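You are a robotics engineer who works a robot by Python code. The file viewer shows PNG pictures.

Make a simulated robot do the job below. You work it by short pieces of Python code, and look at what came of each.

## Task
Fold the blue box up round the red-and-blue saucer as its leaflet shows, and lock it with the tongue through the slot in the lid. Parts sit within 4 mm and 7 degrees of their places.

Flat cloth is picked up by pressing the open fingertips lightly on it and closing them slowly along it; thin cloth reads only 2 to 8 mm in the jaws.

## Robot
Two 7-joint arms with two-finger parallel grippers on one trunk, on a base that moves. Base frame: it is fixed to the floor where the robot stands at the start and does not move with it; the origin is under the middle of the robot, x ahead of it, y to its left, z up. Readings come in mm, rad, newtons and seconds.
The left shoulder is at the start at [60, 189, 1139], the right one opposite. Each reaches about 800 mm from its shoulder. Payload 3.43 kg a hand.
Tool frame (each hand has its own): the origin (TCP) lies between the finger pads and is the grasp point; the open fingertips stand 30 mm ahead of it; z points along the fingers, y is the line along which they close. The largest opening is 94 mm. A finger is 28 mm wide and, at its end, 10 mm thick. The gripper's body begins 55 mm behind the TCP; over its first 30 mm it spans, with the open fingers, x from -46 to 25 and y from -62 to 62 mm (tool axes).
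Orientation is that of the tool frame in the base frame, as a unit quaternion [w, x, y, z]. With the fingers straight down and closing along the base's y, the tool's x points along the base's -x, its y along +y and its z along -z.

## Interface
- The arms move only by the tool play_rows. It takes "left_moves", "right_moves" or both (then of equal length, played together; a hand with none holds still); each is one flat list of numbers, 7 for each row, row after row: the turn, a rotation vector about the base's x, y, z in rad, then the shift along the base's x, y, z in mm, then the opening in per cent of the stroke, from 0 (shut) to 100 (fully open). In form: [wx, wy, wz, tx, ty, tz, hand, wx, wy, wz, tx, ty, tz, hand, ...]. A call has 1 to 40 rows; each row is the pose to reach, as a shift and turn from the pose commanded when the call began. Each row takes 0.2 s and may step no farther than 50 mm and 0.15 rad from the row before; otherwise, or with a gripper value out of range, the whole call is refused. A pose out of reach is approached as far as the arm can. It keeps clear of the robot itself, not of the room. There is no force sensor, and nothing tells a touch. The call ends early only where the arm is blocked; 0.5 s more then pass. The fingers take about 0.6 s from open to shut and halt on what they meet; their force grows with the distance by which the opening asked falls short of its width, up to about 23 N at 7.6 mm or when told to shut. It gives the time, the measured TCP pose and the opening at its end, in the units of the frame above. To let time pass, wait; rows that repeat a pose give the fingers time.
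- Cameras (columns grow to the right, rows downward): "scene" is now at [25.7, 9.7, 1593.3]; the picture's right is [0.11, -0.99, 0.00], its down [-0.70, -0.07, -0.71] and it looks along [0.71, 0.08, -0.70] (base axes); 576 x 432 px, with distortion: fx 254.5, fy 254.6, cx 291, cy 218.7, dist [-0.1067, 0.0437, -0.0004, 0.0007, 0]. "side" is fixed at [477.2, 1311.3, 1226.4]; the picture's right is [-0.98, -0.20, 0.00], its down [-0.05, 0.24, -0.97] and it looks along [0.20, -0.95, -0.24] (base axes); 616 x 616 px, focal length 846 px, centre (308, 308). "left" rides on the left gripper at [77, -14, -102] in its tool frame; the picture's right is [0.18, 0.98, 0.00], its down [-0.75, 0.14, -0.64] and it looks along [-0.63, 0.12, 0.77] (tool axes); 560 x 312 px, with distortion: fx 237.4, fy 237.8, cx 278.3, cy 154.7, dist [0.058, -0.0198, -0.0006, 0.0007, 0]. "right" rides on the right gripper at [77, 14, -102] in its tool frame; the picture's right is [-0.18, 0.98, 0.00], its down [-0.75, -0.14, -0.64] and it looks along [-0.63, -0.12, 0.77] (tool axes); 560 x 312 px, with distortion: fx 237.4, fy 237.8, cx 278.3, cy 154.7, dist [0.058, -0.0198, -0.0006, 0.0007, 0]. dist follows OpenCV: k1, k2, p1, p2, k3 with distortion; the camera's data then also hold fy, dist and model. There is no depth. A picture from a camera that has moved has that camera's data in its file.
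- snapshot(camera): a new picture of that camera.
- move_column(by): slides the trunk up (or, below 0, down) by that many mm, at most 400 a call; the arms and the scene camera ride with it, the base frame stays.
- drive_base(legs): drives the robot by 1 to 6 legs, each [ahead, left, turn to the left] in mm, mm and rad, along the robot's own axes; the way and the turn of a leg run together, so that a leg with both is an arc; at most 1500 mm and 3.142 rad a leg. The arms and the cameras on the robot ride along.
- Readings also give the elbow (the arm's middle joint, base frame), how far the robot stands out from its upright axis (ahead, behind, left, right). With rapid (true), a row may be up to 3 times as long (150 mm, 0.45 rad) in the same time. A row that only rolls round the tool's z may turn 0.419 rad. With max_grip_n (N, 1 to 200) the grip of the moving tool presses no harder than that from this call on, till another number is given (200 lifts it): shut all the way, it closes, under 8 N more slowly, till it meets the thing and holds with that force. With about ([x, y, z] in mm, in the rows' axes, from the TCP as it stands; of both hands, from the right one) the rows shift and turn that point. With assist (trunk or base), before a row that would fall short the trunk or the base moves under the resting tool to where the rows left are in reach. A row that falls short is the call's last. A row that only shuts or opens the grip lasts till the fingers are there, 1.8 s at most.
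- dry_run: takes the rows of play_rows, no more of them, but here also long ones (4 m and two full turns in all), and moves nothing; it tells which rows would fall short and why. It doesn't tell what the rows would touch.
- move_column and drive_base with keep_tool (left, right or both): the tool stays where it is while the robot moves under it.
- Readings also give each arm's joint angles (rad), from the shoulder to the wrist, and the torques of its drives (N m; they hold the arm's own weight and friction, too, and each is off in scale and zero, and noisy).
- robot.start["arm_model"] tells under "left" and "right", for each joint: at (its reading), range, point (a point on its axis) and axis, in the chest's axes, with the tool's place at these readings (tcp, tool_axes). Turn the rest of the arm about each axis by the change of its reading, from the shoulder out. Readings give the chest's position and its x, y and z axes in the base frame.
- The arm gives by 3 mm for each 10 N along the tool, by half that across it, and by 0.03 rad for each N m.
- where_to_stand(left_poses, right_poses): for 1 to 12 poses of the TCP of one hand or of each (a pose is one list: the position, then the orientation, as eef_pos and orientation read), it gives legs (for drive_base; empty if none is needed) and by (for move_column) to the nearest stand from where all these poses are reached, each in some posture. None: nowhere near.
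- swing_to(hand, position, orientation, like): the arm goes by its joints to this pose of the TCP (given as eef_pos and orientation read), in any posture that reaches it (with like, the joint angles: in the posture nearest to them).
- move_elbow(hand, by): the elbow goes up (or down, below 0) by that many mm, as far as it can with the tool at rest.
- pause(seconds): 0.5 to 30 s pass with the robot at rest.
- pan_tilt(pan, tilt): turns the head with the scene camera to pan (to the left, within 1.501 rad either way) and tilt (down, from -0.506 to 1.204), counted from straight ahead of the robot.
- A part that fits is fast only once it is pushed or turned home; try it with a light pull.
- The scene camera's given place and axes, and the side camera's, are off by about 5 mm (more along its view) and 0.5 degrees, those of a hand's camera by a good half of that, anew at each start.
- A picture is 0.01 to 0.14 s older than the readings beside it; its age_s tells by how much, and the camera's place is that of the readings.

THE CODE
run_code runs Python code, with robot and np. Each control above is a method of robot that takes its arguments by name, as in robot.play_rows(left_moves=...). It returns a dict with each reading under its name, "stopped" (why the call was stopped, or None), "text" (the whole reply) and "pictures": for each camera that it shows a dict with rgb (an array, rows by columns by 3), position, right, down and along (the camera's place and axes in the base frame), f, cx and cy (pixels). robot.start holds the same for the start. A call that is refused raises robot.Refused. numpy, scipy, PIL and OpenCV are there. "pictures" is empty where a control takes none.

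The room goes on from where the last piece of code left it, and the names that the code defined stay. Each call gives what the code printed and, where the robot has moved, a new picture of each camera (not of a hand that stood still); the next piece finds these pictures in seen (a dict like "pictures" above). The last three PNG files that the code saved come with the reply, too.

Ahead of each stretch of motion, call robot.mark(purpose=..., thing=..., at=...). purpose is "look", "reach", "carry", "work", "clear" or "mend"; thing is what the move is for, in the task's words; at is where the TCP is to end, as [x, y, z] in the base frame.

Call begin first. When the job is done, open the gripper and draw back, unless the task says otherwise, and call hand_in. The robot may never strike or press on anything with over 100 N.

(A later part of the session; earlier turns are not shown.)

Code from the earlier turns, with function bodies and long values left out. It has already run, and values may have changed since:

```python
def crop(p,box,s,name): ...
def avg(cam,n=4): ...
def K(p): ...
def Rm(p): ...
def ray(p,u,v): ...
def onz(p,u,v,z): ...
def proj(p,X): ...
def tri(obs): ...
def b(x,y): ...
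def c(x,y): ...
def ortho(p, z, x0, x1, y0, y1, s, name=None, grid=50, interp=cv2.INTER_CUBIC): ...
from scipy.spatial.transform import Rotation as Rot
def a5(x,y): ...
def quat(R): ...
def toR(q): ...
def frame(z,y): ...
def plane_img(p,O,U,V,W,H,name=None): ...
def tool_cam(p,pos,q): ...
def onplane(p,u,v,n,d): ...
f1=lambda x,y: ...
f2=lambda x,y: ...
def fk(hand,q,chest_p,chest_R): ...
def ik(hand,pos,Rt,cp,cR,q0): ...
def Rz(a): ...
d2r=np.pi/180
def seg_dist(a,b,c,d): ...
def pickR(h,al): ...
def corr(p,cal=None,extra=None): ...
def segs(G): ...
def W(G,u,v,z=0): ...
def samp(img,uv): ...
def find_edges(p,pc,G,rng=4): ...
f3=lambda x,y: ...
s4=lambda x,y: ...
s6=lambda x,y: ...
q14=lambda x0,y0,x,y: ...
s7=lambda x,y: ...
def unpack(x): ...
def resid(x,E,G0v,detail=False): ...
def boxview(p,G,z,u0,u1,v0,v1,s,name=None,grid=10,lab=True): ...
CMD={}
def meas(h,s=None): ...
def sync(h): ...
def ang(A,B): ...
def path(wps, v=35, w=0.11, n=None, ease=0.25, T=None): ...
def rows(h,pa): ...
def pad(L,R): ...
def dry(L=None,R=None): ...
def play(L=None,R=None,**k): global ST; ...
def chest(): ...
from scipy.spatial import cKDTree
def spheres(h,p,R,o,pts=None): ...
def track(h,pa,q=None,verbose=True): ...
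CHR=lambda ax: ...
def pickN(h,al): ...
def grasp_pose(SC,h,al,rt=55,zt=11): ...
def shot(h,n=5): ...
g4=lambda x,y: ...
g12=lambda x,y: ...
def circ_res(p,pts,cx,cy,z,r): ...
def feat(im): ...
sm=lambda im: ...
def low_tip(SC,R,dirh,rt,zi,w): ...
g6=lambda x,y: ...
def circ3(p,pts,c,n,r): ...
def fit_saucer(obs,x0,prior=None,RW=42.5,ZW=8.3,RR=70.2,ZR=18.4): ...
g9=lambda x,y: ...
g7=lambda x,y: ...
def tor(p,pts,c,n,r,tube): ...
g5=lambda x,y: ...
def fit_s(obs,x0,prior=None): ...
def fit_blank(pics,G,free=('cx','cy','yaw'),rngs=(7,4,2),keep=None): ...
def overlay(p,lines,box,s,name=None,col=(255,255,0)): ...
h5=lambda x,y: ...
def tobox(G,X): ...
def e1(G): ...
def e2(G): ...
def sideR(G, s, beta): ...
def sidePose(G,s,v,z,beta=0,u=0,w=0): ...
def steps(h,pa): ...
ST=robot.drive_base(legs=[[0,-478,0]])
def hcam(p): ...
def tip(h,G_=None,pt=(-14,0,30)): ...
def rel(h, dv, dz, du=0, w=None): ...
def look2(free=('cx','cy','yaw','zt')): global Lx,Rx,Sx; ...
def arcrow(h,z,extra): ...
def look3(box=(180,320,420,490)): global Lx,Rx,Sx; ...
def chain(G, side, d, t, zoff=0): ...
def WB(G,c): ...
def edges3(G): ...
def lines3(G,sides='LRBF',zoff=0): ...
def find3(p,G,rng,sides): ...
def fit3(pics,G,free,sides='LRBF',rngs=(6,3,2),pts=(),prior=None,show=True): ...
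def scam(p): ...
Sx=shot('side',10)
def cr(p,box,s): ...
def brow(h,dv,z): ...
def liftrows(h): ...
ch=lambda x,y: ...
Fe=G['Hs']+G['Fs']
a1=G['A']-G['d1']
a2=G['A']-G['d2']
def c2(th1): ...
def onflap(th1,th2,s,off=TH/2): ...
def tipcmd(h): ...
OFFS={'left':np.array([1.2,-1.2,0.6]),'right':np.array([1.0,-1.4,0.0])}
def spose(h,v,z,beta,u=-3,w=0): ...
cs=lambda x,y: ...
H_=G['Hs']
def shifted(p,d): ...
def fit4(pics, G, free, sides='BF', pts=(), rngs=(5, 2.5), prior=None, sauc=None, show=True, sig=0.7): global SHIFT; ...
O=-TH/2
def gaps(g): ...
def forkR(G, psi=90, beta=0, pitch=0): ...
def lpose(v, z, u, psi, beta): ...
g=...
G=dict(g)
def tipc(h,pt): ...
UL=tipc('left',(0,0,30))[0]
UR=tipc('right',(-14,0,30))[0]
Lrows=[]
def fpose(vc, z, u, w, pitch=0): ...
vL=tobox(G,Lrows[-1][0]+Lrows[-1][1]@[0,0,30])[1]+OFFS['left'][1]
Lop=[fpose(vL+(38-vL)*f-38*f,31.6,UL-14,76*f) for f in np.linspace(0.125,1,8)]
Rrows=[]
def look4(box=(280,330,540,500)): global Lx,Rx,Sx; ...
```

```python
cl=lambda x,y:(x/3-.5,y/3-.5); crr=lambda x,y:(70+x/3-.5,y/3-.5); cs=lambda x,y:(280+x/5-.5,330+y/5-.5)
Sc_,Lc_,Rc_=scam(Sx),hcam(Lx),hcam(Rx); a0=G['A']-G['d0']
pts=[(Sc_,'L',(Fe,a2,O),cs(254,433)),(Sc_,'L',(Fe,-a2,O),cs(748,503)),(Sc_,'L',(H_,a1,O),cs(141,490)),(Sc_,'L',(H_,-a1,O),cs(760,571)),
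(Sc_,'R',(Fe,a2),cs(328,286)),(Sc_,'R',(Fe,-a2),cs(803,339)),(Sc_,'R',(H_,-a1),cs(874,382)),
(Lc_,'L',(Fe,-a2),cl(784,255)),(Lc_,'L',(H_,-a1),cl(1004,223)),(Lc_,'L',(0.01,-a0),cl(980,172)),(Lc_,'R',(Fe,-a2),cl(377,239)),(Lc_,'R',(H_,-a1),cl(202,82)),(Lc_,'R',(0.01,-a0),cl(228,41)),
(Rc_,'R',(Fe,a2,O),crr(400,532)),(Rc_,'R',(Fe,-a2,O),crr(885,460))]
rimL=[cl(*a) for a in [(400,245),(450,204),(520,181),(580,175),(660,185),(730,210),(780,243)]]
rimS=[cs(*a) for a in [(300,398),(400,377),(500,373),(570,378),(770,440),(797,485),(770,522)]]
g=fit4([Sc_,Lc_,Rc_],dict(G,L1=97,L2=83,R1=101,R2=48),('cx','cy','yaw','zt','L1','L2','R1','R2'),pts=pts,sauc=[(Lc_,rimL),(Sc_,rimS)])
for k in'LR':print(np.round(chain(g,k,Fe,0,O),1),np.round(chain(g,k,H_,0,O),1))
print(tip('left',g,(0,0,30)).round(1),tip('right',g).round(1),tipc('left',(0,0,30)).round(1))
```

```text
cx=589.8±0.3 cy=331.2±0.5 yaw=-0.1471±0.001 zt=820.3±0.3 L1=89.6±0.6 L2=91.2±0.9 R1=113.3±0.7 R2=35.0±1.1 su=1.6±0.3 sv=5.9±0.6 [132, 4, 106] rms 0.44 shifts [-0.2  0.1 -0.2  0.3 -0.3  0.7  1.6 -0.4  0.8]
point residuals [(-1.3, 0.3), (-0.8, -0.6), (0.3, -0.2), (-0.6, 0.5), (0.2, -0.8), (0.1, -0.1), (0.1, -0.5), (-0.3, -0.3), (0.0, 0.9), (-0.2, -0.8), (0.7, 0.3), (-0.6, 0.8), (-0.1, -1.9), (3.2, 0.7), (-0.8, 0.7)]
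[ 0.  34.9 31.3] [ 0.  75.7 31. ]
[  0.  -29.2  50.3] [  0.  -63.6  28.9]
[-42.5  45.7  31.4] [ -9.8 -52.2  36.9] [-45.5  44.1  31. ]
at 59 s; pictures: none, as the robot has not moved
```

```python
G=dict(g,zt=820.4)
OFFS['left']=np.array([0.5,-0.3,0.0])
UF=tip('left',G,(14,0,30))[0]-0.8
def fork2(vl,zl,w,lean,u=None,pitch=0):
    # left finger's pad edge at (vl,zl); lean raises the right finger
    R=forkR(G,90,lean,pitch);o=OFFS['left'];return (W(G,(UF if u is None else u)-o[0],vl-o[1],zl-o[2])-R@np.array([14,w/2,30.]),R,w)
heel=lambda lean:5.5*np.sin(lean*d2r)+3*(1-np.cos(lean*d2r))*0
seq=[(45.3,0,3),(45,6,7),(44.7,16,11),(44.5,28,15),(44.5,41,18),(44.5,54,20),(44.5,66,20),(44.5,77,20),(44.5,84,18),(44.5,84,15),(44.5,83,12),(44.5,82.5,10)]
Lrows=[fork2(vl,30.6+heel(le),w,le) for vl,w,le in seq]
for q in Lrows[5:]: print(tobox(G,q[0]+q[1]@[0,-q[2]/2,30]).round(1),end=' ')
print(tipc('left',(14,0,30)).round(1),steps('left',Lrows));t=dry(L=Lrows);print(t)
if 'every row' in t:
    robot.mark(purpose="work",thing="blue box side flaps",at=[float(a) for a in Lrows[-1][0]])
    play(L=Lrows);look4()
```

```text
[-43.8  -5.9  51. ] [-43.8 -17.2  55.1] [-43.8 -27.6  58.8] [-43.8 -35.1  58.3] [-43.8 -36.3  53.8] [-43.8 -36.4  49. ] [-43.8 -36.4  45.9] [-57.1  46.4  31.1] (np.float64(5.999999999999965), np.float64(0.06981317007977318))
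every row is in reach
left t 61.4 pos [548.4 344.4 889.1] err [ 0.6 -2.5  0.4] rot err deg [ 0.11 -0.04  0.14] w 82.1 q [-0.428, 0.494, 0.492, 1.859, 0.609, 0.291, -0.262] tau [0.16, -11.14, -6.47, -2.36, 0.15, 0.21, -0.08]
at 61 s; pictures: scene, left, side, a.png, b.png, c.png
```

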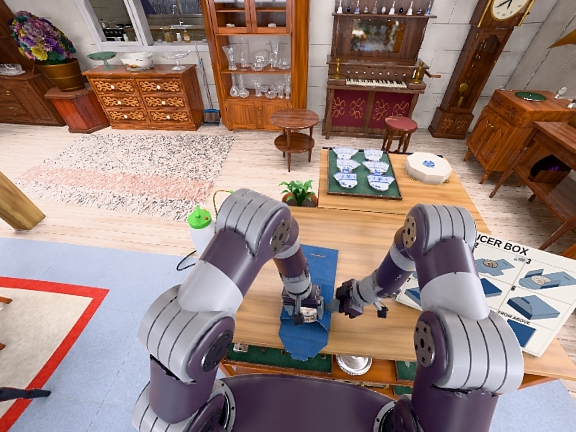

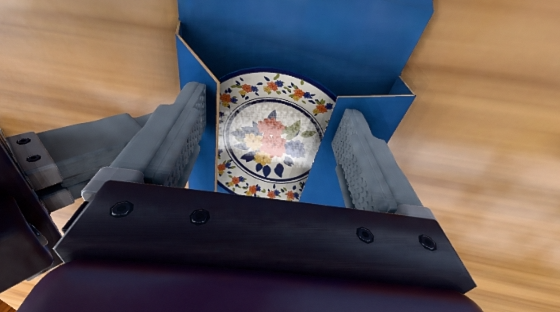

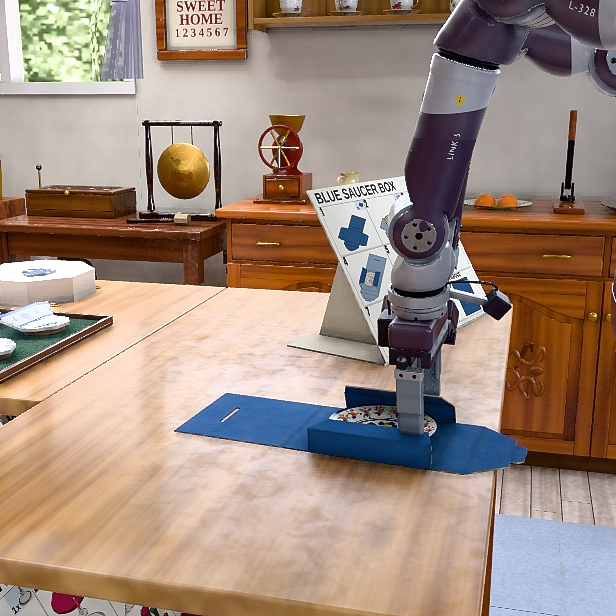

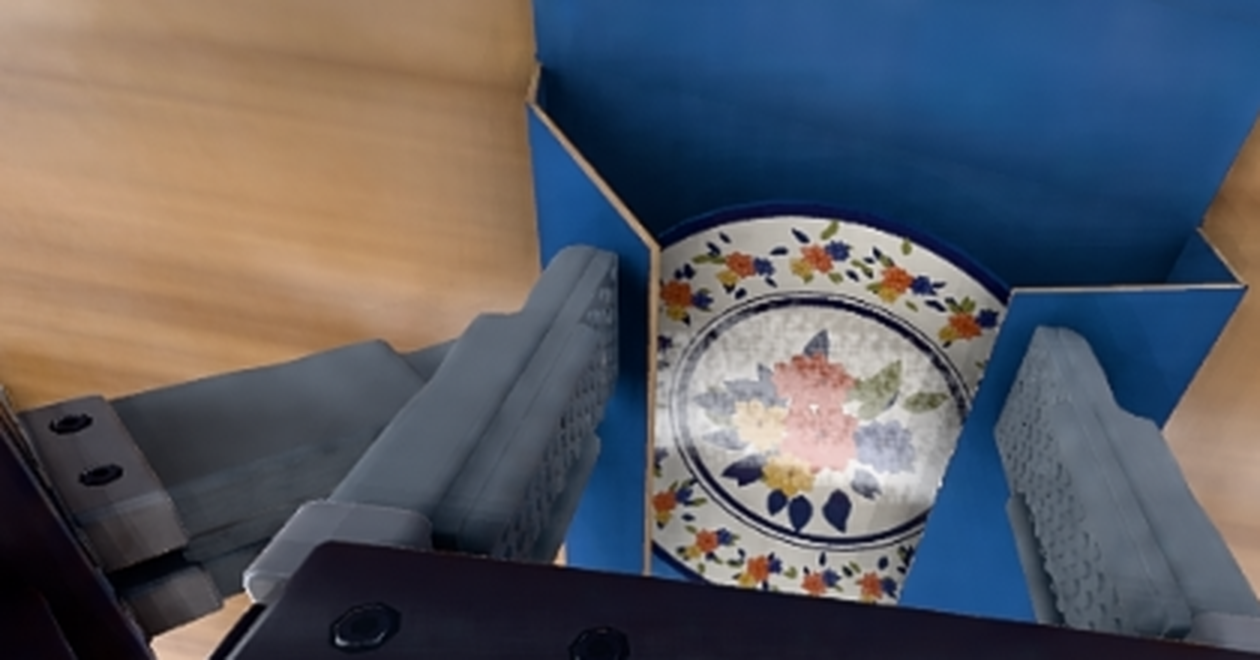

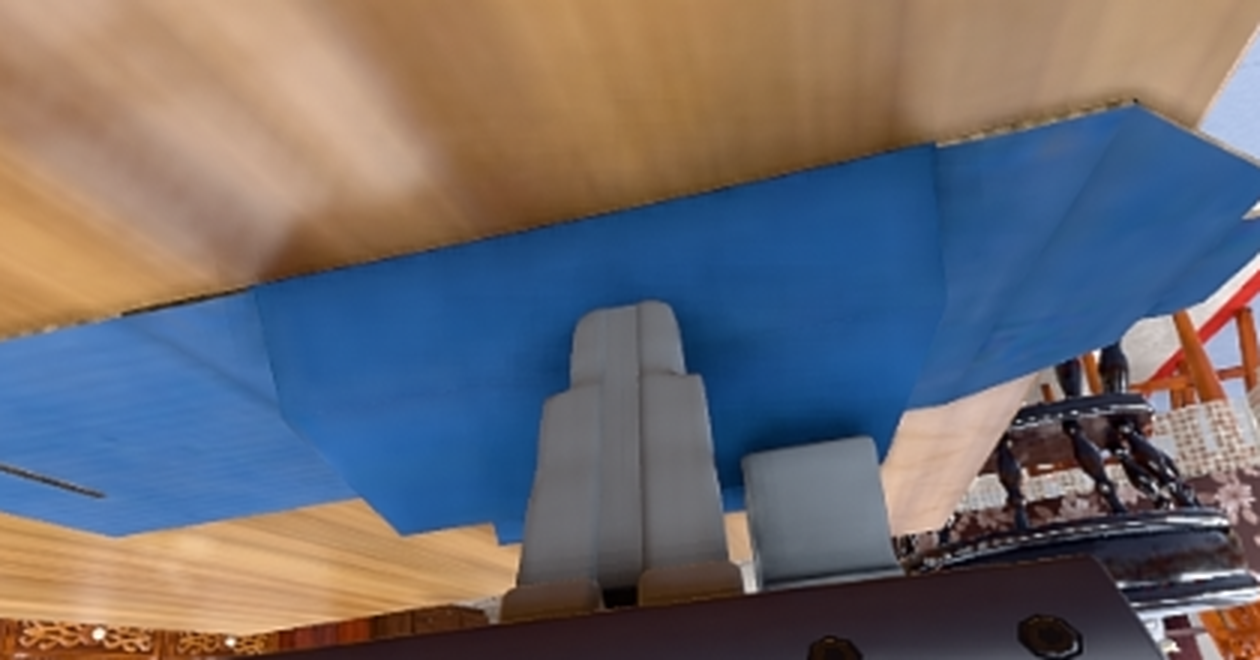

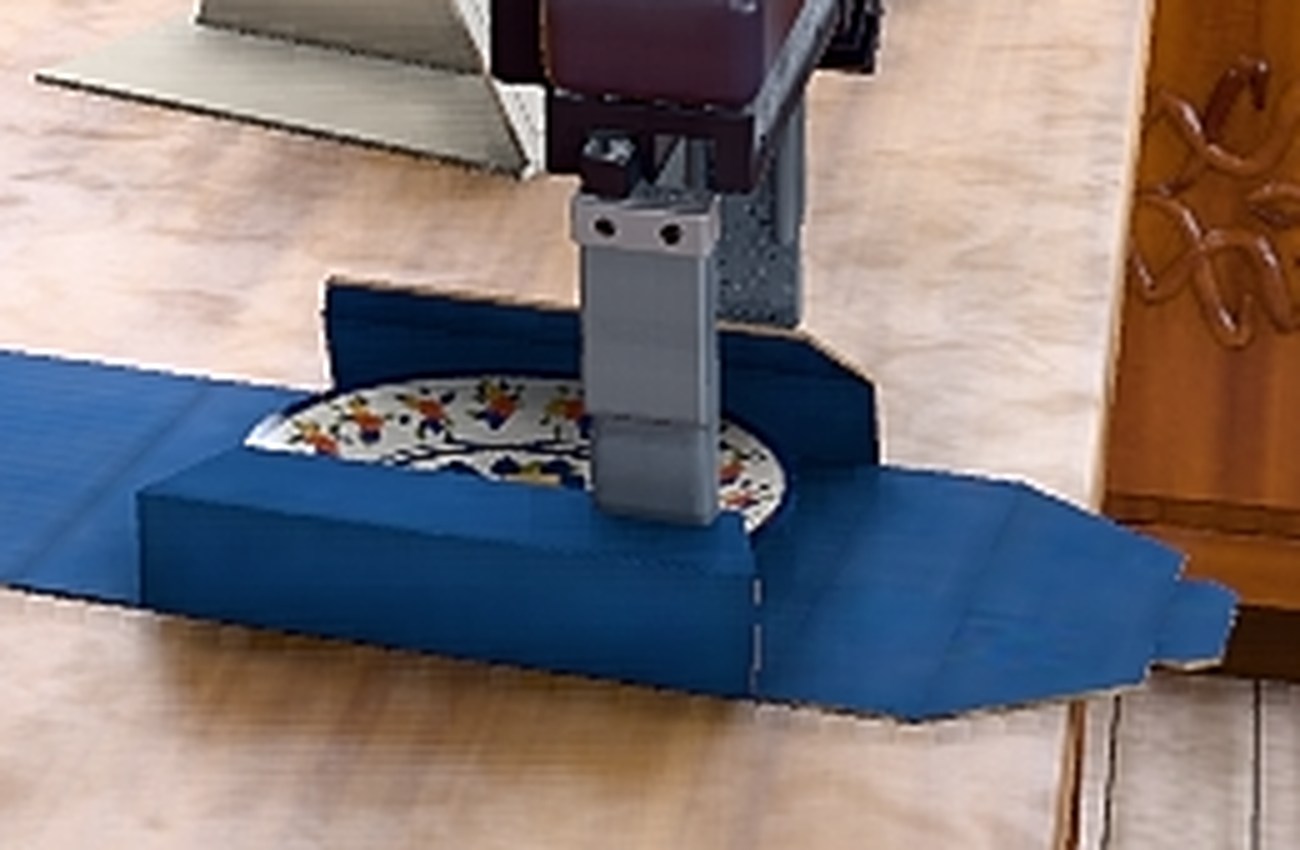

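```python
seq=[(44.5,-36.6,8,30.6),(44.5,-37,6,30.5),(44,-37.3,3.5,30.3),(43,-37.5,1.5,30.1),(41,-37.5,0,30),(38.5,-37.5,0,30),(36.5,-37.5,0,30),(36.5,-37.5,0,30)]
Lrows=[fork2(vl,z+heel(le),(vl-vr)/np.cos(le*d2r),le) for vl,vr,le,z in seq]
p0,R0_,_=CMD['right']
Rrows=[(p0-R0_[:,2]*d+e1(G)*du_,R0_,0) for d,du_ in[(0,0),(3,0),(8,0),(15,2),(22,6),(28,12),(32,18),(34,22)]]
t=dry(L=Lrows,R=Rrows);print(t)
if 'every row' in t:
    play(L=Lrows,R=Rrows);look4()
```

```text
every row is in reach
left t 63.6 pos [546.7 337.6 880.6] err [0.3 0.2 0.2] rot err deg [0.24 0.1  0.05] w 74.2 q [-0.548, 0.634, 0.307, 1.901, -0.007, 0.3, 0.449] tau [0.1, -10.95, -6.09, -2.07, 0.16, 0.16, -0.1]
right t 63.6 pos [587.1 232.8 904.3] err [-0.6 -1.9 -0.2] rot err deg [0.08 0.22 0.09] w 0.0 q [0.049, 0.557, 0.436, 1.904, 1.271, 0.583, -2.69] tau [0.15, -13.55, -6.79, -1.92, 0.13, 0.63, -0.04]
at 64 s; pictures: scene, right, left, side, a.png, b.png, c.png
```

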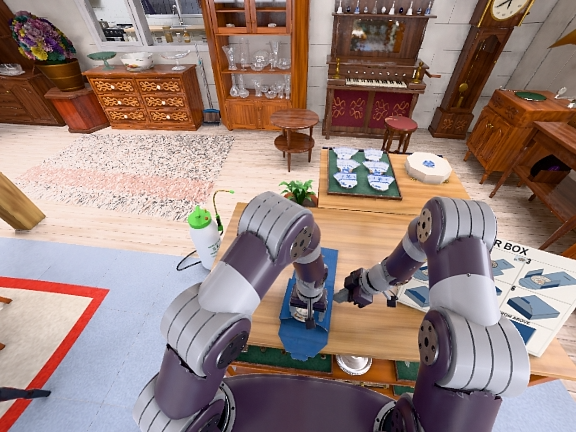

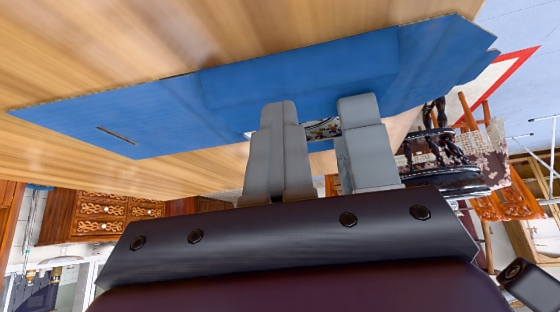

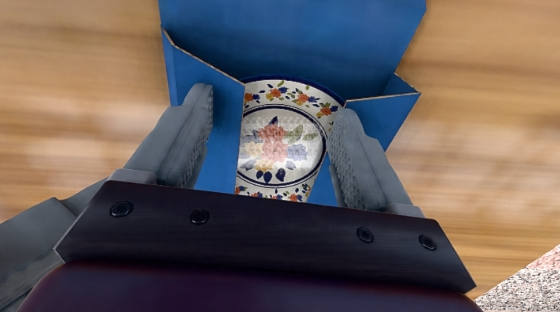

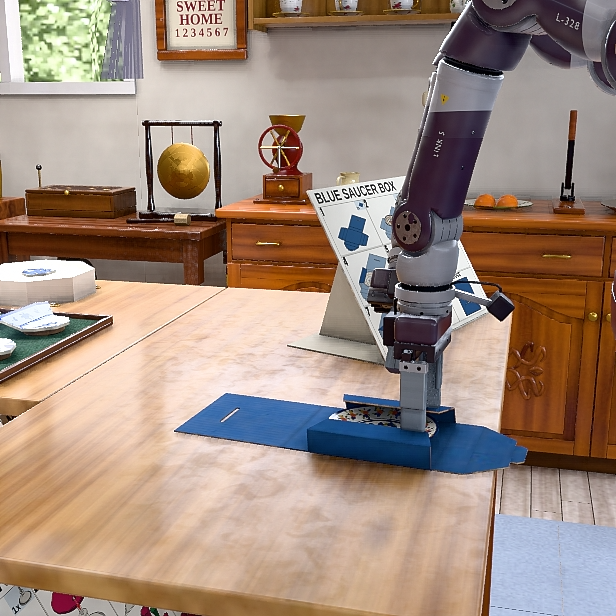

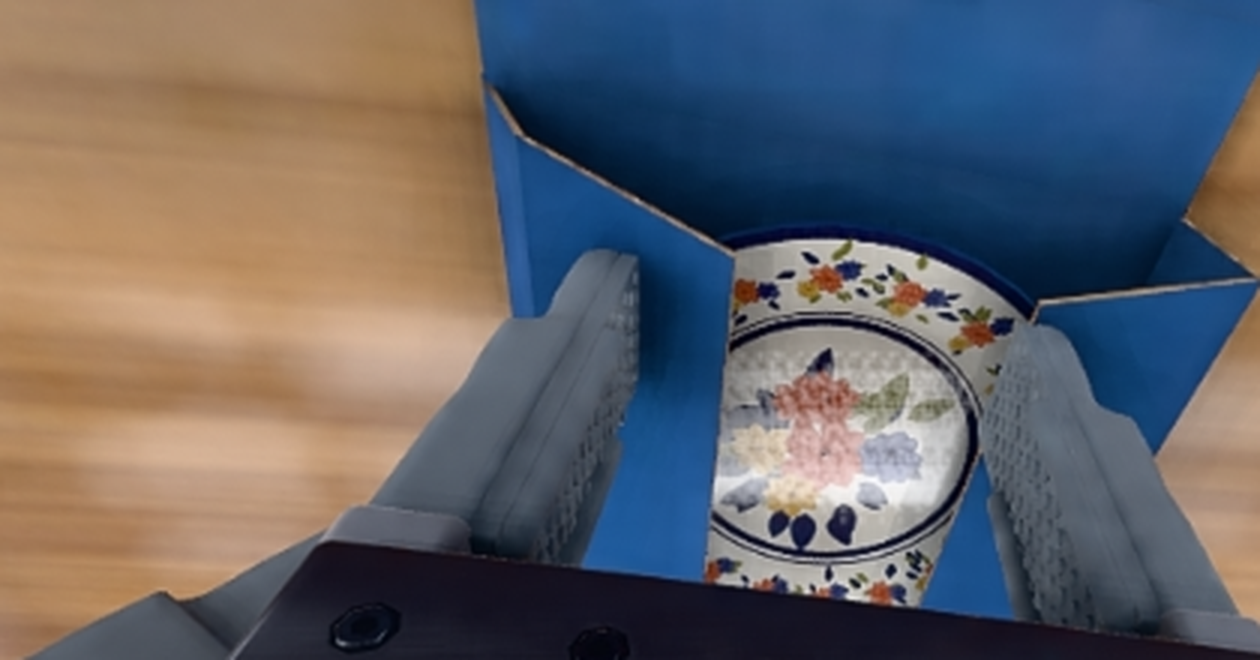

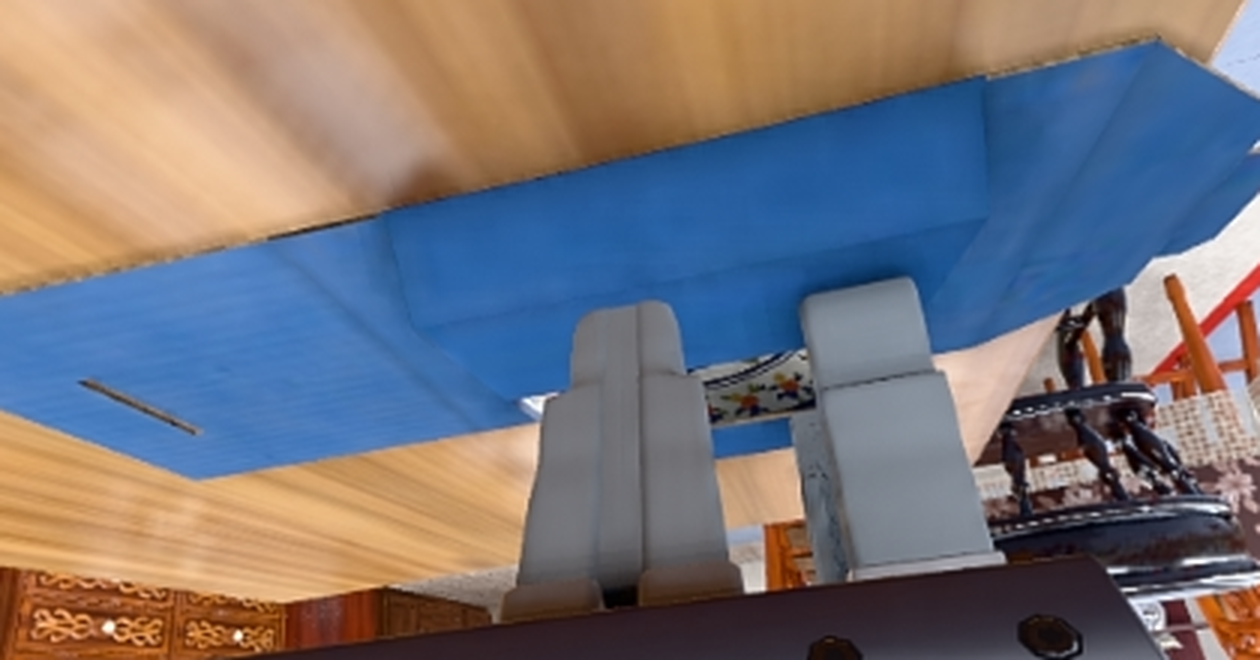

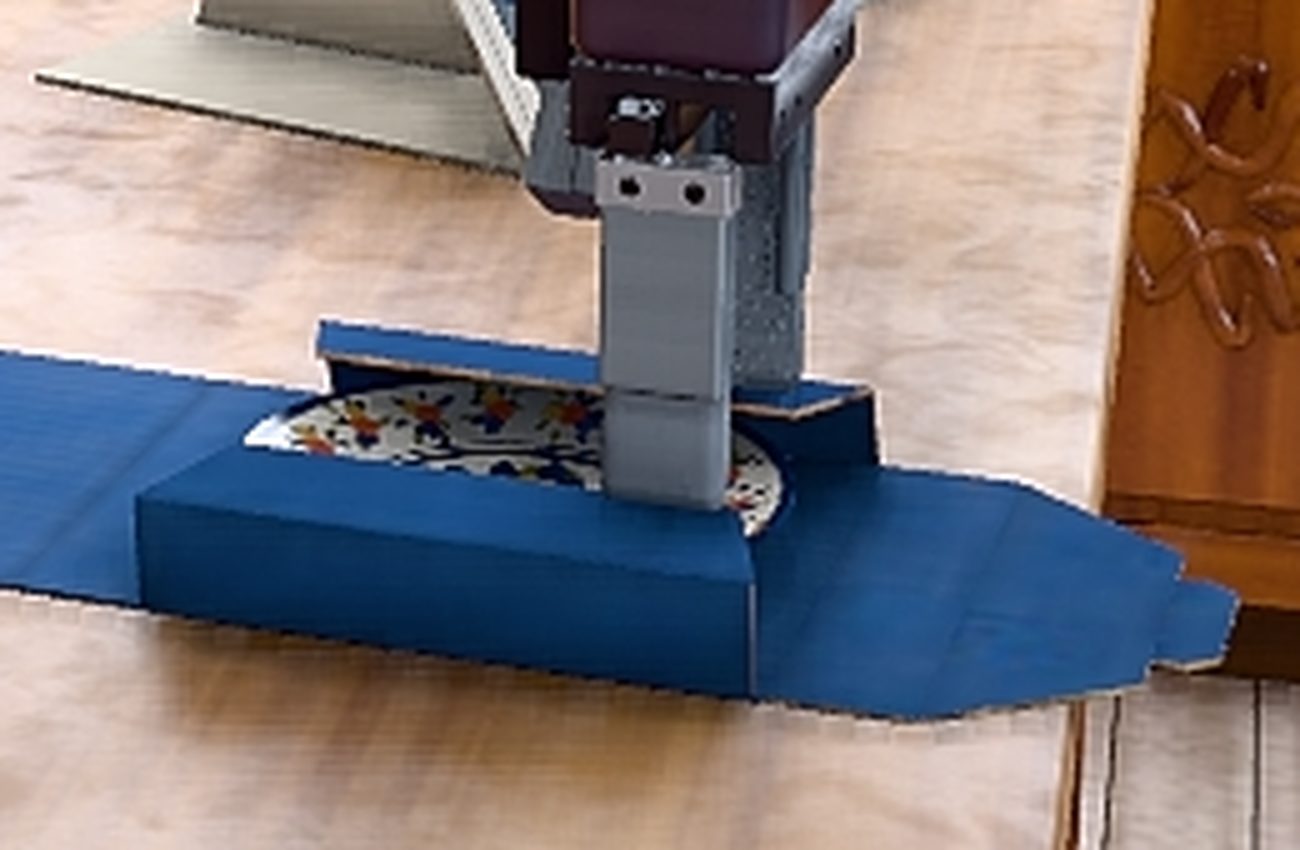

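```python
Sc_,Lc_,Rc_=scam(Sx),hcam(Lx),hcam(Rx)
pts=[(Sc_,'L',(Fe,a2,O),cs(243,447)),(Sc_,'L',(H_,a1,O),cs(136,495)),(Sc_,'L',(H_,-a1,O),cs(752,582)),
(Sc_,'R',(Fe,a2),cs(317,355)),(Sc_,'R',(H_,a1,O),cs(321,320)),(Sc_,'R',(Fe,-a2),cs(795,414)),(Sc_,'R',(H_,-a1),cs(872,391)),
(Lc_,'L',(Fe,-a2),cl(1037,303)),(Lc_,'L',(H_,-a1),cl(1257,279)),(Lc_,'L',(0.01,-a0),cl(1185,218)),(Lc_,'R',(Fe,-a2),cl(735,255)),(Lc_,'R',(H_,-a1),cl(520,136)),(Lc_,'R',(0.01,-a0),cl(492,87)),
(Rc_,'R',(H_,a1,O),crr(413,333)),(Rc_,'R',(H_,-a1,O),crr(987,218))]
rimL=[cl(*a) for a in [(725,240),(780,225),(850,222),(930,236),(990,268),(1030,305)]]
rimS=[cs(*a) for a in [(300,400),(770,440),(795,485),(770,526)]]
g=fit4([Sc_,Lc_,Rc_],dict(G,L1=80,L2=97,R1=118,R2=60),('cx','cy','yaw','zt','L1','L2','R1','R2'),pts=pts,sauc=[(Lc_,rimL),(Sc_,rimS)])
for k in'LR':print(np.round(chain(g,k,Fe,0,O),1),np.round(chain(g,k,H_,0,O),1))
def pads(g):
    w=meas('left')[2];sh=tobox(g,W(g,0,0)+SHIFT.get('left',0));print('pads',(tip('left',g,(14,w/2,30))+sh).round(1),(tip('left',g,(14,-w/2,30))+sh).round(1))
pads(g)
```

```text
cx=590.2±0.3 cy=332.3±0.6 yaw=-0.1458±0.001 zt=820.5±0.4 L1=82.2±0.7 L2=99.4±1.3 R1=117.5±0.7 R2=55.2±1.3 su=1.2±0.3 sv=6.6±0.7 [132, 7, 127] rms 0.35 shifts [-0.1  0.2 -0.3  0.3 -0.7  1.8  0.4 -0.6  1. ]
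point residuals [(-0.6, -0.7), (-0.2, 0.4), (-0.0, -0.0), (-0.0, -0.0), (0.0, -0.7), (-0.4, 0.0), (-0.1, -1.0), (-0.3, -0.5), (0.2, 0.6), (-1.0, -0.4), (0.9, 0.4), (-0.3, 0.6), (-0.7, -2.2), (1.0, 0.1), (0.7, 0.4)]
[ 0.  38.8 30.5] [ 0.  79.6 30.6]
[  0.  -21.2  33.5] [  0.  -61.5  28. ]
pads [-57.4  35.5  32.1] [-57.4 -38.7  31.8]
at 64 s; pictures: none, as the robot has not moved
```

```python
G=dict(g,zt=820.4)
print(tipc('left',(14,CMD['left'][2]/2,30)).round(1),tipc('left',(14,-CMD['left'][2]/2,30)).round(1),tipc('right',(14,0,30)).round(1))
vl0=tipc('left',(14,CMD['left'][2]/2,30))[1]-0.3;vr0=vl0-74;U0f=tipc('left',(14,0,30))[0]+0.5
Lrows=[fork2(vl0+dv,30,74+dv,0,U0f+du_,pi) for dv,du_,pi in[(3.2,0,1),(6.4,0.3,3),(6.4,1,7),(6.4,1.8,12),(6.4,2.6,17),(6.4,3.4,22),(6.4,4,26),(6.4,4.5,29),(6.4,4.5,30)]]
def hpose(v,z,u,beta=32):
    R=sideR(G,-1,beta);o=OFFS['right'];return (W(G,u-o[0],v-o[1],z-o[2])-R@np.array([14,0,30.]),R,0)
OFFS['right']=np.array([0,-1.8,0])
Rp_=path([CMD['right'],hpose(-60,54,24),hpose(-14,50,22),hpose(-6,36,20),hpose(-7,18.5,20)],T=[3,3,1.6,2],n=11)
Rrows=[CMD['right']]*3+Rp_
track('left',Lrows);track('right',Rrows)
t=dry(L=Lrows,R=Rrows);print(t)
def handdist(pl,pr):
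    def cloud(h,p,R,o):
        sg=1 if h=='right' else -1;B=[]
        def box(x0,x1,y0,y1,z0,z1,st=6): B.append(np.stack(np.meshgrid(np.linspace(x0,x1,int((x1-x0)/st)+2),np.linspace(y0,y1,int((y1-y0)/st)+2),np.linspace(z0,z1,int((z1-z0)/st)+2)),-1).reshape(-1,3))
        box(-26,26,-52,52,-110,-56);box(-46,-26,-24,24,-105,-66);box(70,107,16*sg-15,16*sg+15,-138,-100);box(30,75,8*sg-8,8*sg+8,-155,-120)
        for s in(1,-1):
            box(-14,14,*sorted((s*o/2,s*(o/2+9))),0,30,4);box(-15,15,*sorted((s*o/2,s*(o/2+15))),-56,0,5)
        th=np.linspace(0,2*np.pi,30)
        for z,r_ in[(z,36) for z in range(-170,-108,8)]+[(z,50) for z in range(-245,-170,8)]: B.append(np.stack([r_*np.cos(th),r_*np.sin(th),z+0*th],1))
        return np.vstack(B)@R.T+p
    global handcloud; handcloud=cloud
    pl,pr=pad(pl,pr); return np.array([cKDTree(cloud('left',*a)).query(cloud('right',*b_))[0].min() for a,b_ in zip(pl,pr)]).round()
print(handdist(Lrows,Rrows))
```

```text
[-58.   35.7  30. ] [-58.1 -38.3  30. ] [ 11.8 -92.9  51.2]
0 [-0.54  0.63  0.32  1.91 -0.03  0.27  0.46] err 0.0 leaf 256 (16)
1 [-0.55  0.6   0.34  1.93 -0.1   0.22  0.54] err 0.0 leaf 256 (16)
2 [-0.57  0.49  0.51  1.88 -0.36  0.16  0.82] err 0.0 leaf 256 (16)
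3 [-0.6   0.22  0.93  1.67 -0.65  0.16  1.12] err 0.0 leaf 257 (16)
4 [-0.63 -0.01  1.28  1.49 -0.84  0.2   1.34] err 0.0 leaf 257 (16)
5 [-0.66 -0.22  1.56  1.35 -1.    0.24  1.51] err 0.0 leaf 258 (16)
6 [-0.69 -0.31  1.66  1.33 -1.27  0.26  1.8 ] err 0.0 leaf 258 (16)
7 [-0.72 -0.31  1.66  1.37 -1.57  0.28  2.12] err 0.0 leaf 259 (16)
8 [-0.73 -0.31  1.66  1.38 -1.66  0.3   2.22] err 0.0 leaf 259 (16)
8 [-0.73 -0.31  1.66  1.38 -1.66  0.3   2.22] err 0.0 leaf 259 (16)
min leaf 256 max err 0.0
0 [ 0.04  0.56  0.44  1.9   1.28  0.58 -2.69] err 0.0 leaf 129 (0)
1 [ 0.04  0.56  0.44  1.9   1.28  0.58 -2.69] err 0.0 leaf 129 (0)
2 [ 0.04  0.56  0.44  1.9   1.28  0.58 -2.69] err 0.0 leaf 129 (0)
3 [ 0.03  0.57  0.43  1.89  1.27  0.58 -2.67] err 0.0 leaf 128 (0)
4 [ 0.01  0.58  0.41  1.88  1.25  0.59 -2.64] err 0.0 leaf 128 (0)
5 [-0.02  0.6   0.4   1.86  1.25  0.59 -2.61] err 0.0 leaf 130 (0)
6 [-0.06  0.61  0.39  1.85  1.26  0.58 -2.58] err 0.0 leaf 137 (0)
7 [-0.11  0.61  0.39  1.83  1.29  0.57 -2.56] err 0.0 leaf 148 (0)
8 [-0.16  0.62  0.39  1.82  1.32  0.56 -2.55] err 0.0 leaf 161 (0)
9 [-0.18  0.63  0.39  1.81  1.35  0.55 -2.55] err 0.0 leaf 167 (0)
10 [-0.2   0.65  0.41  1.78  1.39  0.54 -2.58] err 0.0 leaf 168 (0)
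11 [-0.2   0.67  0.43  1.76  1.42  0.54 -2.61] err 0.0 leaf 164 (0)
12 [-0.2   0.69  0.44  1.75  1.43  0.53 -2.63] err 0.0 leaf 162 (0)
13 [-0.2   0.69  0.45  1.74  1.44  0.53 -2.64] err 0.0 leaf 160 (0)
13 [-0.2   0.69  0.45  1.74  1.44  0.53 -2.64] err 0.0 leaf 160 (0)
min leaf 128 max err 0.0
every row is in reach
[37. 38. 39. 42. 44. 41. 39. 33. 22. 19. 18. 18. 20. 19.]
at 64 s; pictures: scene, side
```

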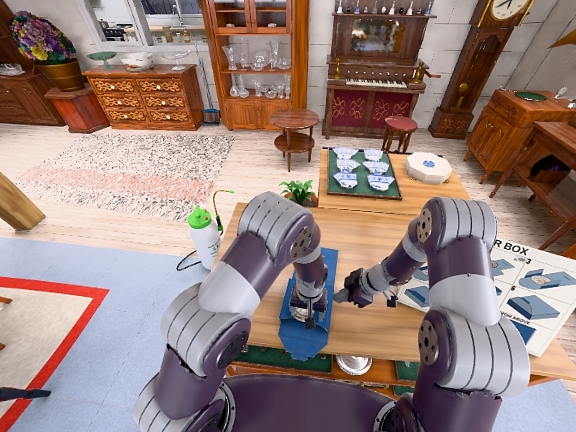

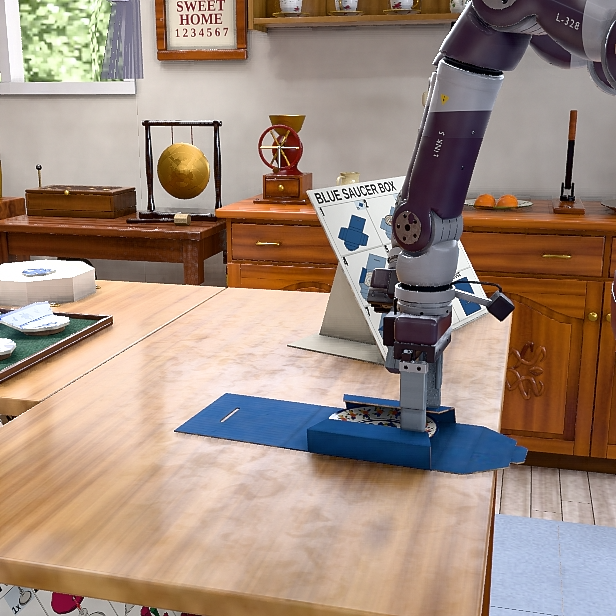

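```python
look4()
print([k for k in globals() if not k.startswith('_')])
```

```text
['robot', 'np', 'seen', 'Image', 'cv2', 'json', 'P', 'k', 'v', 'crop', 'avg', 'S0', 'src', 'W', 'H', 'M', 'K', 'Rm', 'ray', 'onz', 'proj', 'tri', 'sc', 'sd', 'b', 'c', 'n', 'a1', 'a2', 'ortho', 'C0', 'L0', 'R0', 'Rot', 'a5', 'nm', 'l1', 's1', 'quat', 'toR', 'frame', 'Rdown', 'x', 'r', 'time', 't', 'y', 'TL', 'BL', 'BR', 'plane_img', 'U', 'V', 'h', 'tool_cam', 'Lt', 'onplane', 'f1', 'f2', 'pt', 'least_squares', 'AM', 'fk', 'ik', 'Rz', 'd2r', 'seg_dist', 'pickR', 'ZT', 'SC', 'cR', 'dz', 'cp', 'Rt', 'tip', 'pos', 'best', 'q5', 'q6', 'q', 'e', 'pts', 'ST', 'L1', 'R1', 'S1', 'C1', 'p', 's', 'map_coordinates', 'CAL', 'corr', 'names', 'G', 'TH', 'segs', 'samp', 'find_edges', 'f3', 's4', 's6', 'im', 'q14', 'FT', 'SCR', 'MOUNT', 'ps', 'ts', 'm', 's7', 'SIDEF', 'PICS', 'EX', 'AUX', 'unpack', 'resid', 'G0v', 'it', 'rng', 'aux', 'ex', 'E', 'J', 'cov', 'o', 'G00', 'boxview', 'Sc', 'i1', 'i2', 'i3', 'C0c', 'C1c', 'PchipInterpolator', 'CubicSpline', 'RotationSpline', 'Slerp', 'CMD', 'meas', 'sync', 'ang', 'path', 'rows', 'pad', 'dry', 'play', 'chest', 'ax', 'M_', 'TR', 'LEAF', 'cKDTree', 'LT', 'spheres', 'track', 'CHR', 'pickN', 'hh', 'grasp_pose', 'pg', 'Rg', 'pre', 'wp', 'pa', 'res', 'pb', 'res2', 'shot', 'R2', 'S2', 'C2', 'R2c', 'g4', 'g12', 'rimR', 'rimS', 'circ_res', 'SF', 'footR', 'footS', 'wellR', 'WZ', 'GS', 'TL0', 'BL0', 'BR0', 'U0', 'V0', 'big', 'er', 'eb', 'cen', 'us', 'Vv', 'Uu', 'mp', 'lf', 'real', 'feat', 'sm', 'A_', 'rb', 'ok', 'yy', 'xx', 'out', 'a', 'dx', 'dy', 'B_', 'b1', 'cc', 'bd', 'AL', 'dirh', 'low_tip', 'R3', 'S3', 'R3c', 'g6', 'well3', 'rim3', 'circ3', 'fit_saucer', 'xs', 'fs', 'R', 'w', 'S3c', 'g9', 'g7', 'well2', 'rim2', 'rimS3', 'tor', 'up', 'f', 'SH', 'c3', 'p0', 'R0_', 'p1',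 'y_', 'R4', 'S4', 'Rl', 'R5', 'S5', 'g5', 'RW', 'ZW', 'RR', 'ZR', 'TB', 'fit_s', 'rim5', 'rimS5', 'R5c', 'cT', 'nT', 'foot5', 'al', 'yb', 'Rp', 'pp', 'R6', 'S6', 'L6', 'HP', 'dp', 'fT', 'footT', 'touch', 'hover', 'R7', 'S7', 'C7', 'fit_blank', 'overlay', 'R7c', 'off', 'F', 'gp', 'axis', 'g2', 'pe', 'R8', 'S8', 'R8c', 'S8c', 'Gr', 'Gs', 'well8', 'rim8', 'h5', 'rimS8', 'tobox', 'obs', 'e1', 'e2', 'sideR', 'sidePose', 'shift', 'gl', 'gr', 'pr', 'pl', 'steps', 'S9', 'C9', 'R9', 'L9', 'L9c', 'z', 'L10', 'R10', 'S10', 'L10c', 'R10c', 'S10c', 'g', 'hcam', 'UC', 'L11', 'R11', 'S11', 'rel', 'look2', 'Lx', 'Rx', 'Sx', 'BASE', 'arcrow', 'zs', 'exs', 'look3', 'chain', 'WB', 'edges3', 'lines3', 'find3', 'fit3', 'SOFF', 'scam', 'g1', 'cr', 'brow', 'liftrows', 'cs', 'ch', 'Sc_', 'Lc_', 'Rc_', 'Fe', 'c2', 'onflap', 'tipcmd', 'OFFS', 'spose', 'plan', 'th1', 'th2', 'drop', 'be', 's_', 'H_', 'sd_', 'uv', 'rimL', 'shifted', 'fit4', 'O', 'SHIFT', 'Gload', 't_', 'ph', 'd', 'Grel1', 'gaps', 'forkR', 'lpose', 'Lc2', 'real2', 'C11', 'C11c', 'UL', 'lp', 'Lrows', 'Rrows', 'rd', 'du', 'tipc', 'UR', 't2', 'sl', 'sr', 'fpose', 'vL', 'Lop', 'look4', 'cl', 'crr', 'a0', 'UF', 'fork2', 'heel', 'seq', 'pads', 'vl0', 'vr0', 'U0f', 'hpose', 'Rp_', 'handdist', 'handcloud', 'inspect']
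at 64 s; pictures: a.png, b.png, c.png
```

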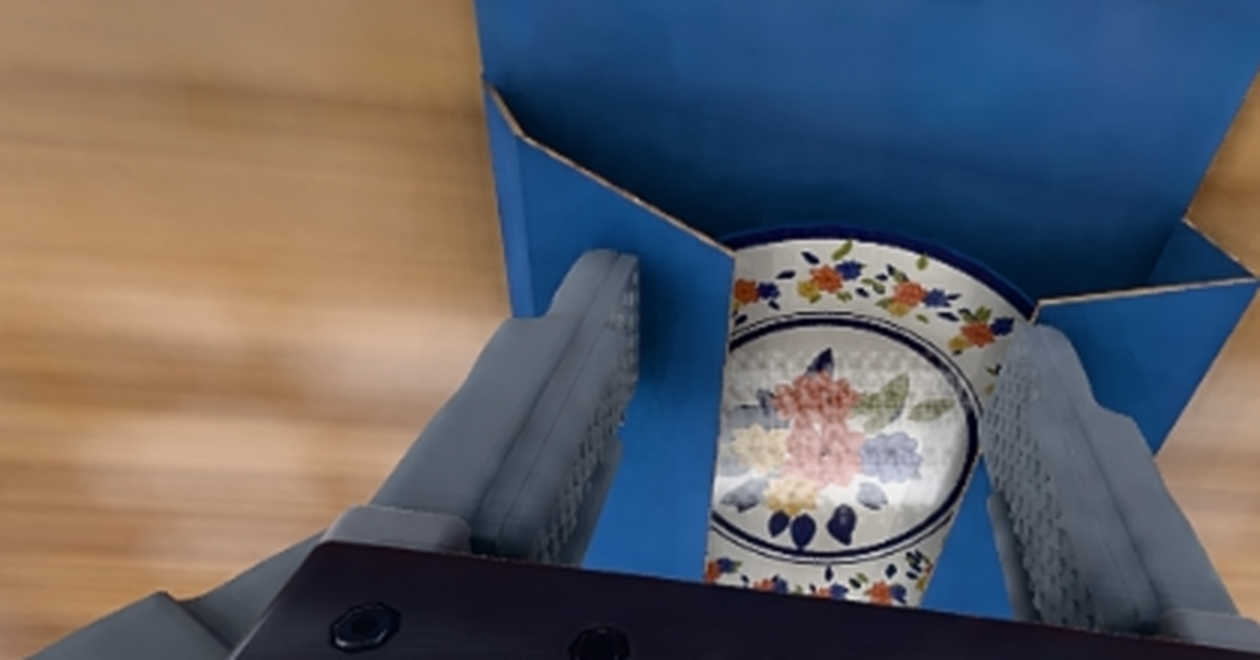

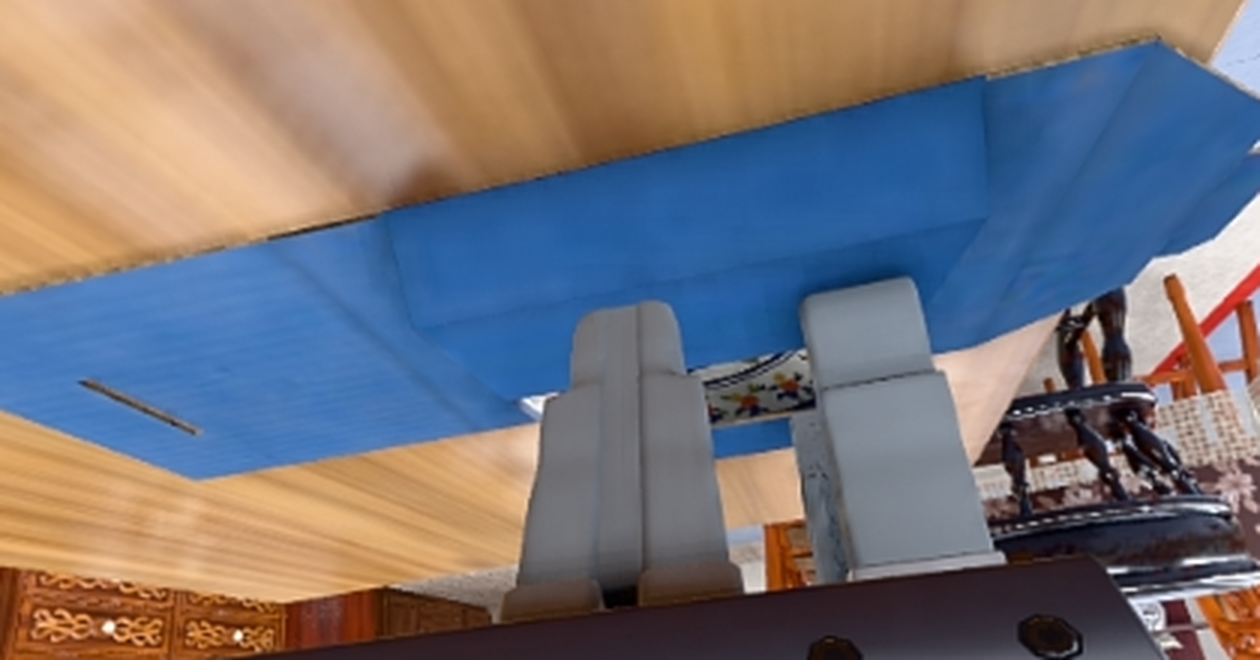

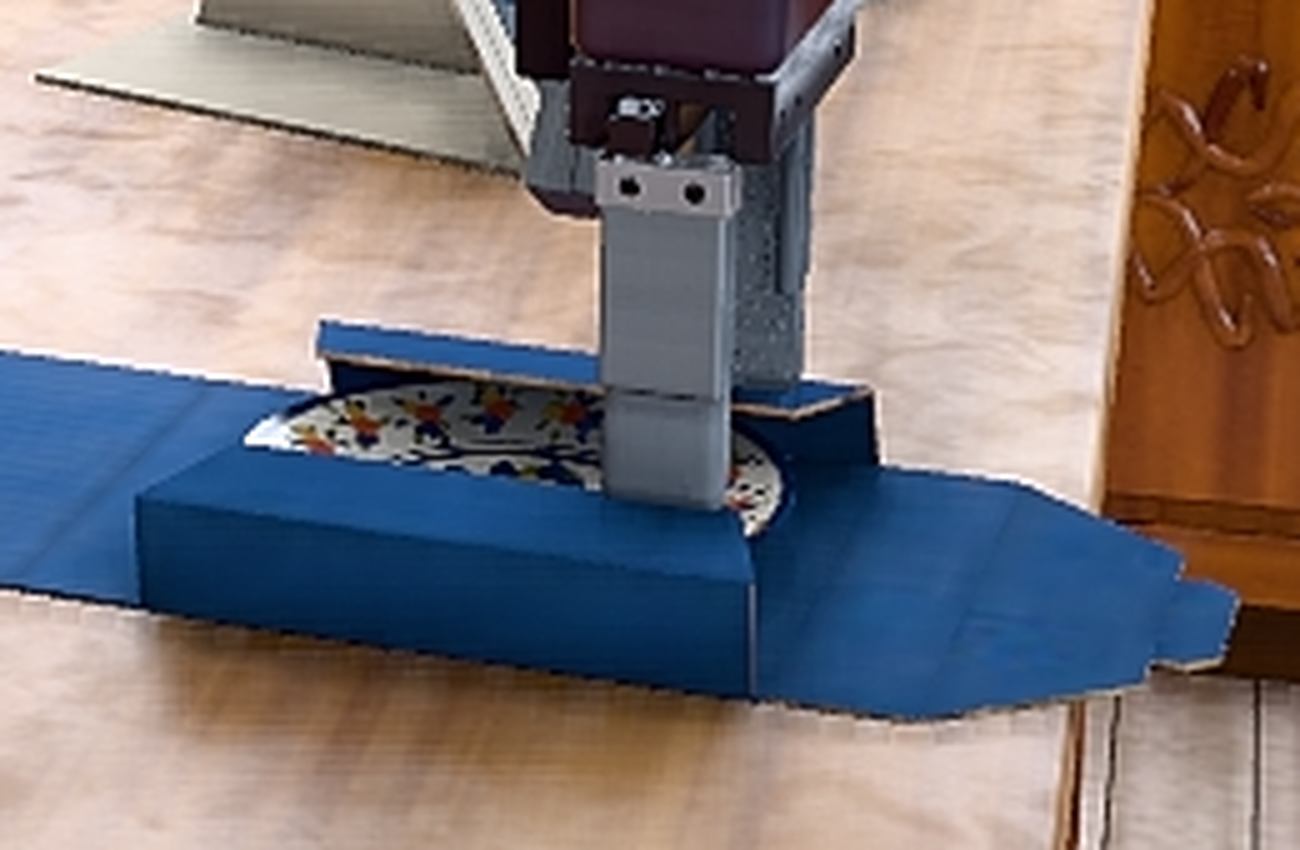

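```python
def rR(beta,gam,psi=0):
    # right hand: psi=0 camera to the right, psi=90 camera toward the robot; beta leans the body right, gam leans it away from the robot
    R=Rz(-psi*d2r)@sideR(G,-1,0)
    return Rot.from_rotvec(e2(G)*gam*d2r).as_matrix()@Rot.from_rotvec(e1(G)*beta*d2r).as_matrix()@R
print(np.abs(rR(32,0)-sideR(G,-1,32)).max(), tobox(G,W(G,0,0,0)+rR(0,20)[:,2]*-100), tobox(G,W(G,0,0,0)+rR(0,0,90)[:,0]*100))
def rpose(u,v,z,R,pt=(14,0,30),w=0):
    o=OFFS['right'];return (W(G,u-o[0],v-o[1],z-o[2])-R@np.array(pt,float),R,w)
cp,ax=chest()
for pitch in(0,10,15,20,25):
    Lp=fork2(42,30,84,0,UF,pitch)
    q=np.array(ST['left_joint angles'])
    for k in np.linspace(0,1,8)[1:]:
        a=fork2(42,30,84,0,UF,pitch*k);q,e=ik('left',a[0],a[1],cp,CHR(ax),q)
    print('pitch',pitch,q.round(2),round(e,1))
    for beta,gam in((32,0),(32,12),(20,0),(20,12),(20,20),(10,20)):
        o=[]
        for u in(0,10,20,30,40):
            o.append(min(handdist([Lp],[rpose(u,v,z,rR(beta,gam))])[0] for v,z in((-7,12),(-35,12))))
        print('   beta',beta,'gam',gam,o)
for beta,gam in((32,0),(32,12),(20,0),(20,12),(20,20),(10,20)):
    a=rpose(15,-20,12,rR(beta,gam));q,e=ik('right',a[0],a[1],cp,CHR(ax),ST['right_joint angles']);print(beta,gam,q.round(2),round(e,1))
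```

```text
1.1102230246251565e-16 [ 3.42020143e+01 -4.44089210e-15  9.39692621e+01] [-1.00000000e+02 -3.90798505e-14  0.00000000e+00]
pitch 0 [-0.54  0.64  0.31  1.9   0.    0.29  0.43] 0.0
   beta 32 gam 0 [np.float64(0.0), np.float64(0.0), np.float64(1.0), np.float64(2.0), np.float64(5.0)]
   beta 32 gam 12 [np.float64(0.0), np.float64(1.0), np.float64(2.0), np.float64(3.0), np.float64(9.0)]
   beta 20 gam 0 [np.float64(0.0), np.float64(0.0), np.float64(1.0), np.float64(1.0), np.float64(1.0)]
   beta 20 gam 12 [np.float64(0.0), np.float64(1.0), np.float64(1.0), np.float64(1.0), np.float64(9.0)]
   beta 20 gam 20 [np.float64(1.0), np.float64(1.0), np.float64(4.0), np.float64(13.0), np.float64(23.0)]
   beta 10 gam 20 [np.float64(1.0), np.float64(1.0), np.float64(4.0), np.float64(13.0), np.float64(23.0)]
pitch 10 [-0.59  0.35  0.73  1.79 -0.59  0.15  1.07] 0.0
   beta 32 gam 0 [np.float64(0.0), np.float64(1.0), np.float64(2.0), np.float64(9.0), np.float64(10.0)]
   beta 32 gam 12 [np.float64(3.0), np.float64(5.0), np.float64(9.0), np.float64(18.0), np.float64(28.0)]
   beta 20 gam 0 [np.float64(1.0), np.float64(0.0), np.float64(1.0), np.float64(1.0), np.float64(3.0)]
   beta 20 gam 12 [np.float64(1.0), np.float64(1.0), np.float64(8.0), np.float64(18.0), np.float64(28.0)]
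   beta 20 gam 20 [np.float64(5.0), np.float64(14.0), np.float64(23.0), np.float64(33.0), np.float64(42.0)]
   beta 10 gam 20 [np.float64(5.0), np.float64(14.0), np.float64(23.0), np.float64(33.0), np.float64(42.0)]
pitch 15 [-0.63  0.09  1.13  1.58 -0.81  0.18  1.31] 0.0
   beta 32 gam 0 [np.float64(1.0), np.float64(1.0), np.float64(9.0), np.float64(12.0), np.float64(17.0)]
   beta 32 gam 12 [np.float64(7.0), np.float64(10.0), np.float64(19.0), np.float64(28.0), np.float64(38.0)]
   beta 20 gam 0 [np.float64(1.0), np.float64(1.0), np.float64(1.0), np.float64(3.0), np.float64(13.0)]
   beta 20 gam 12 [np.float64(1.0), np.float64(8.0), np.float64(18.0), np.float64(28.0), np.float64(38.0)]
   beta 20 gam 20 [np.float64(14.0), np.float64(24.0), np.float64(33.0), np.float64(43.0), np.float64(52.0)]
   beta 10 gam 20 [np.float64(14.0), np.float64(24.0), np.float64(33.0), np.float64(43.0), np.float64(52.0)]
pitch 20 [-0.66 -0.14  1.44  1.41 -0.97  0.22  1.48] 0.0
   beta 32 gam 0 [np.float64(1.0), np.float64(4.0), np.float64(13.0), np.float64(18.0), np.float64(26.0)]
   beta 32 gam 12 [np.float64(11.0), np.float64(19.0), np.float64(28.0), np.float64(38.0), np.float64(48.0)]
   beta 20 gam 0 [np.float64(0.0), np.float64(1.0), np.float64(3.0), np.float64(13.0), np.float64(22.0)]
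   beta 20 gam 12 [np.float64(8.0), np.float64(18.0), np.float64(28.0), np.float64(38.0), np.float64(47.0)]
   beta 20 gam 20 [np.float64(24.0), np.float64(34.0), np.float64(43.0), np.float64(52.0), np.float64(62.0)]
   beta 10 gam 20 [np.float64(24.0), np.float64(34.0), np.float64(43.0), np.float64(52.0), np.float64(62.0)]
pitch 25 [-0.7  -0.31  1.66  1.33 -1.18  0.26  1.72] 0.0
   beta 32 gam 0 [np.float64(2.0), np.float64(7.0), np.float64(16.0), np.float64(24.0), np.float64(34.0)]
   beta 32 gam 12 [np.float64(15.0), np.float64(24.0), np.float64(33.0), np.float64(42.0), np.float64(51.0)]
   beta 20 gam 0 [np.float64(1.0), np.float64(2.0), np.float64(12.0), np.float64(22.0), np.float64(32.0)]
   beta 20 gam 12 [np.float64(18.0), np.float64(28.0), np.float64(38.0), np.float64(48.0), np.float64(57.0)]
   beta 20 gam 20 [np.float64(28.0), np.float64(38.0), np.float64(48.0), np.float64(58.0), np.float64(68.0)]
   beta 10 gam 20 [np.float64(29.0), np.float64(39.0), np.float64(49.0), np.float64(59.0), np.float64(69.0)]
32 0 [-0.17  0.69  0.48  1.75  1.47  0.54 -2.71] 0.0
32 12 [-0.14  0.85  0.3   1.67  1.07  0.69 -2.24] 0.0
20 0 [-0.29  0.74  0.3   1.82  1.17  0.35 -2.31] 0.0
20 12 [-0.24  0.85  0.23  1.66  0.75  0.61 -1.85] 0.0
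20 20 [-0.22  0.94  0.21  1.52  0.63  0.8  -1.71] 0.0
10 20 [-0.3   0.96  0.19  1.45  0.4   0.84 -1.45] 0.0
at 64 s; pictures: none, as the robot has not moved
```

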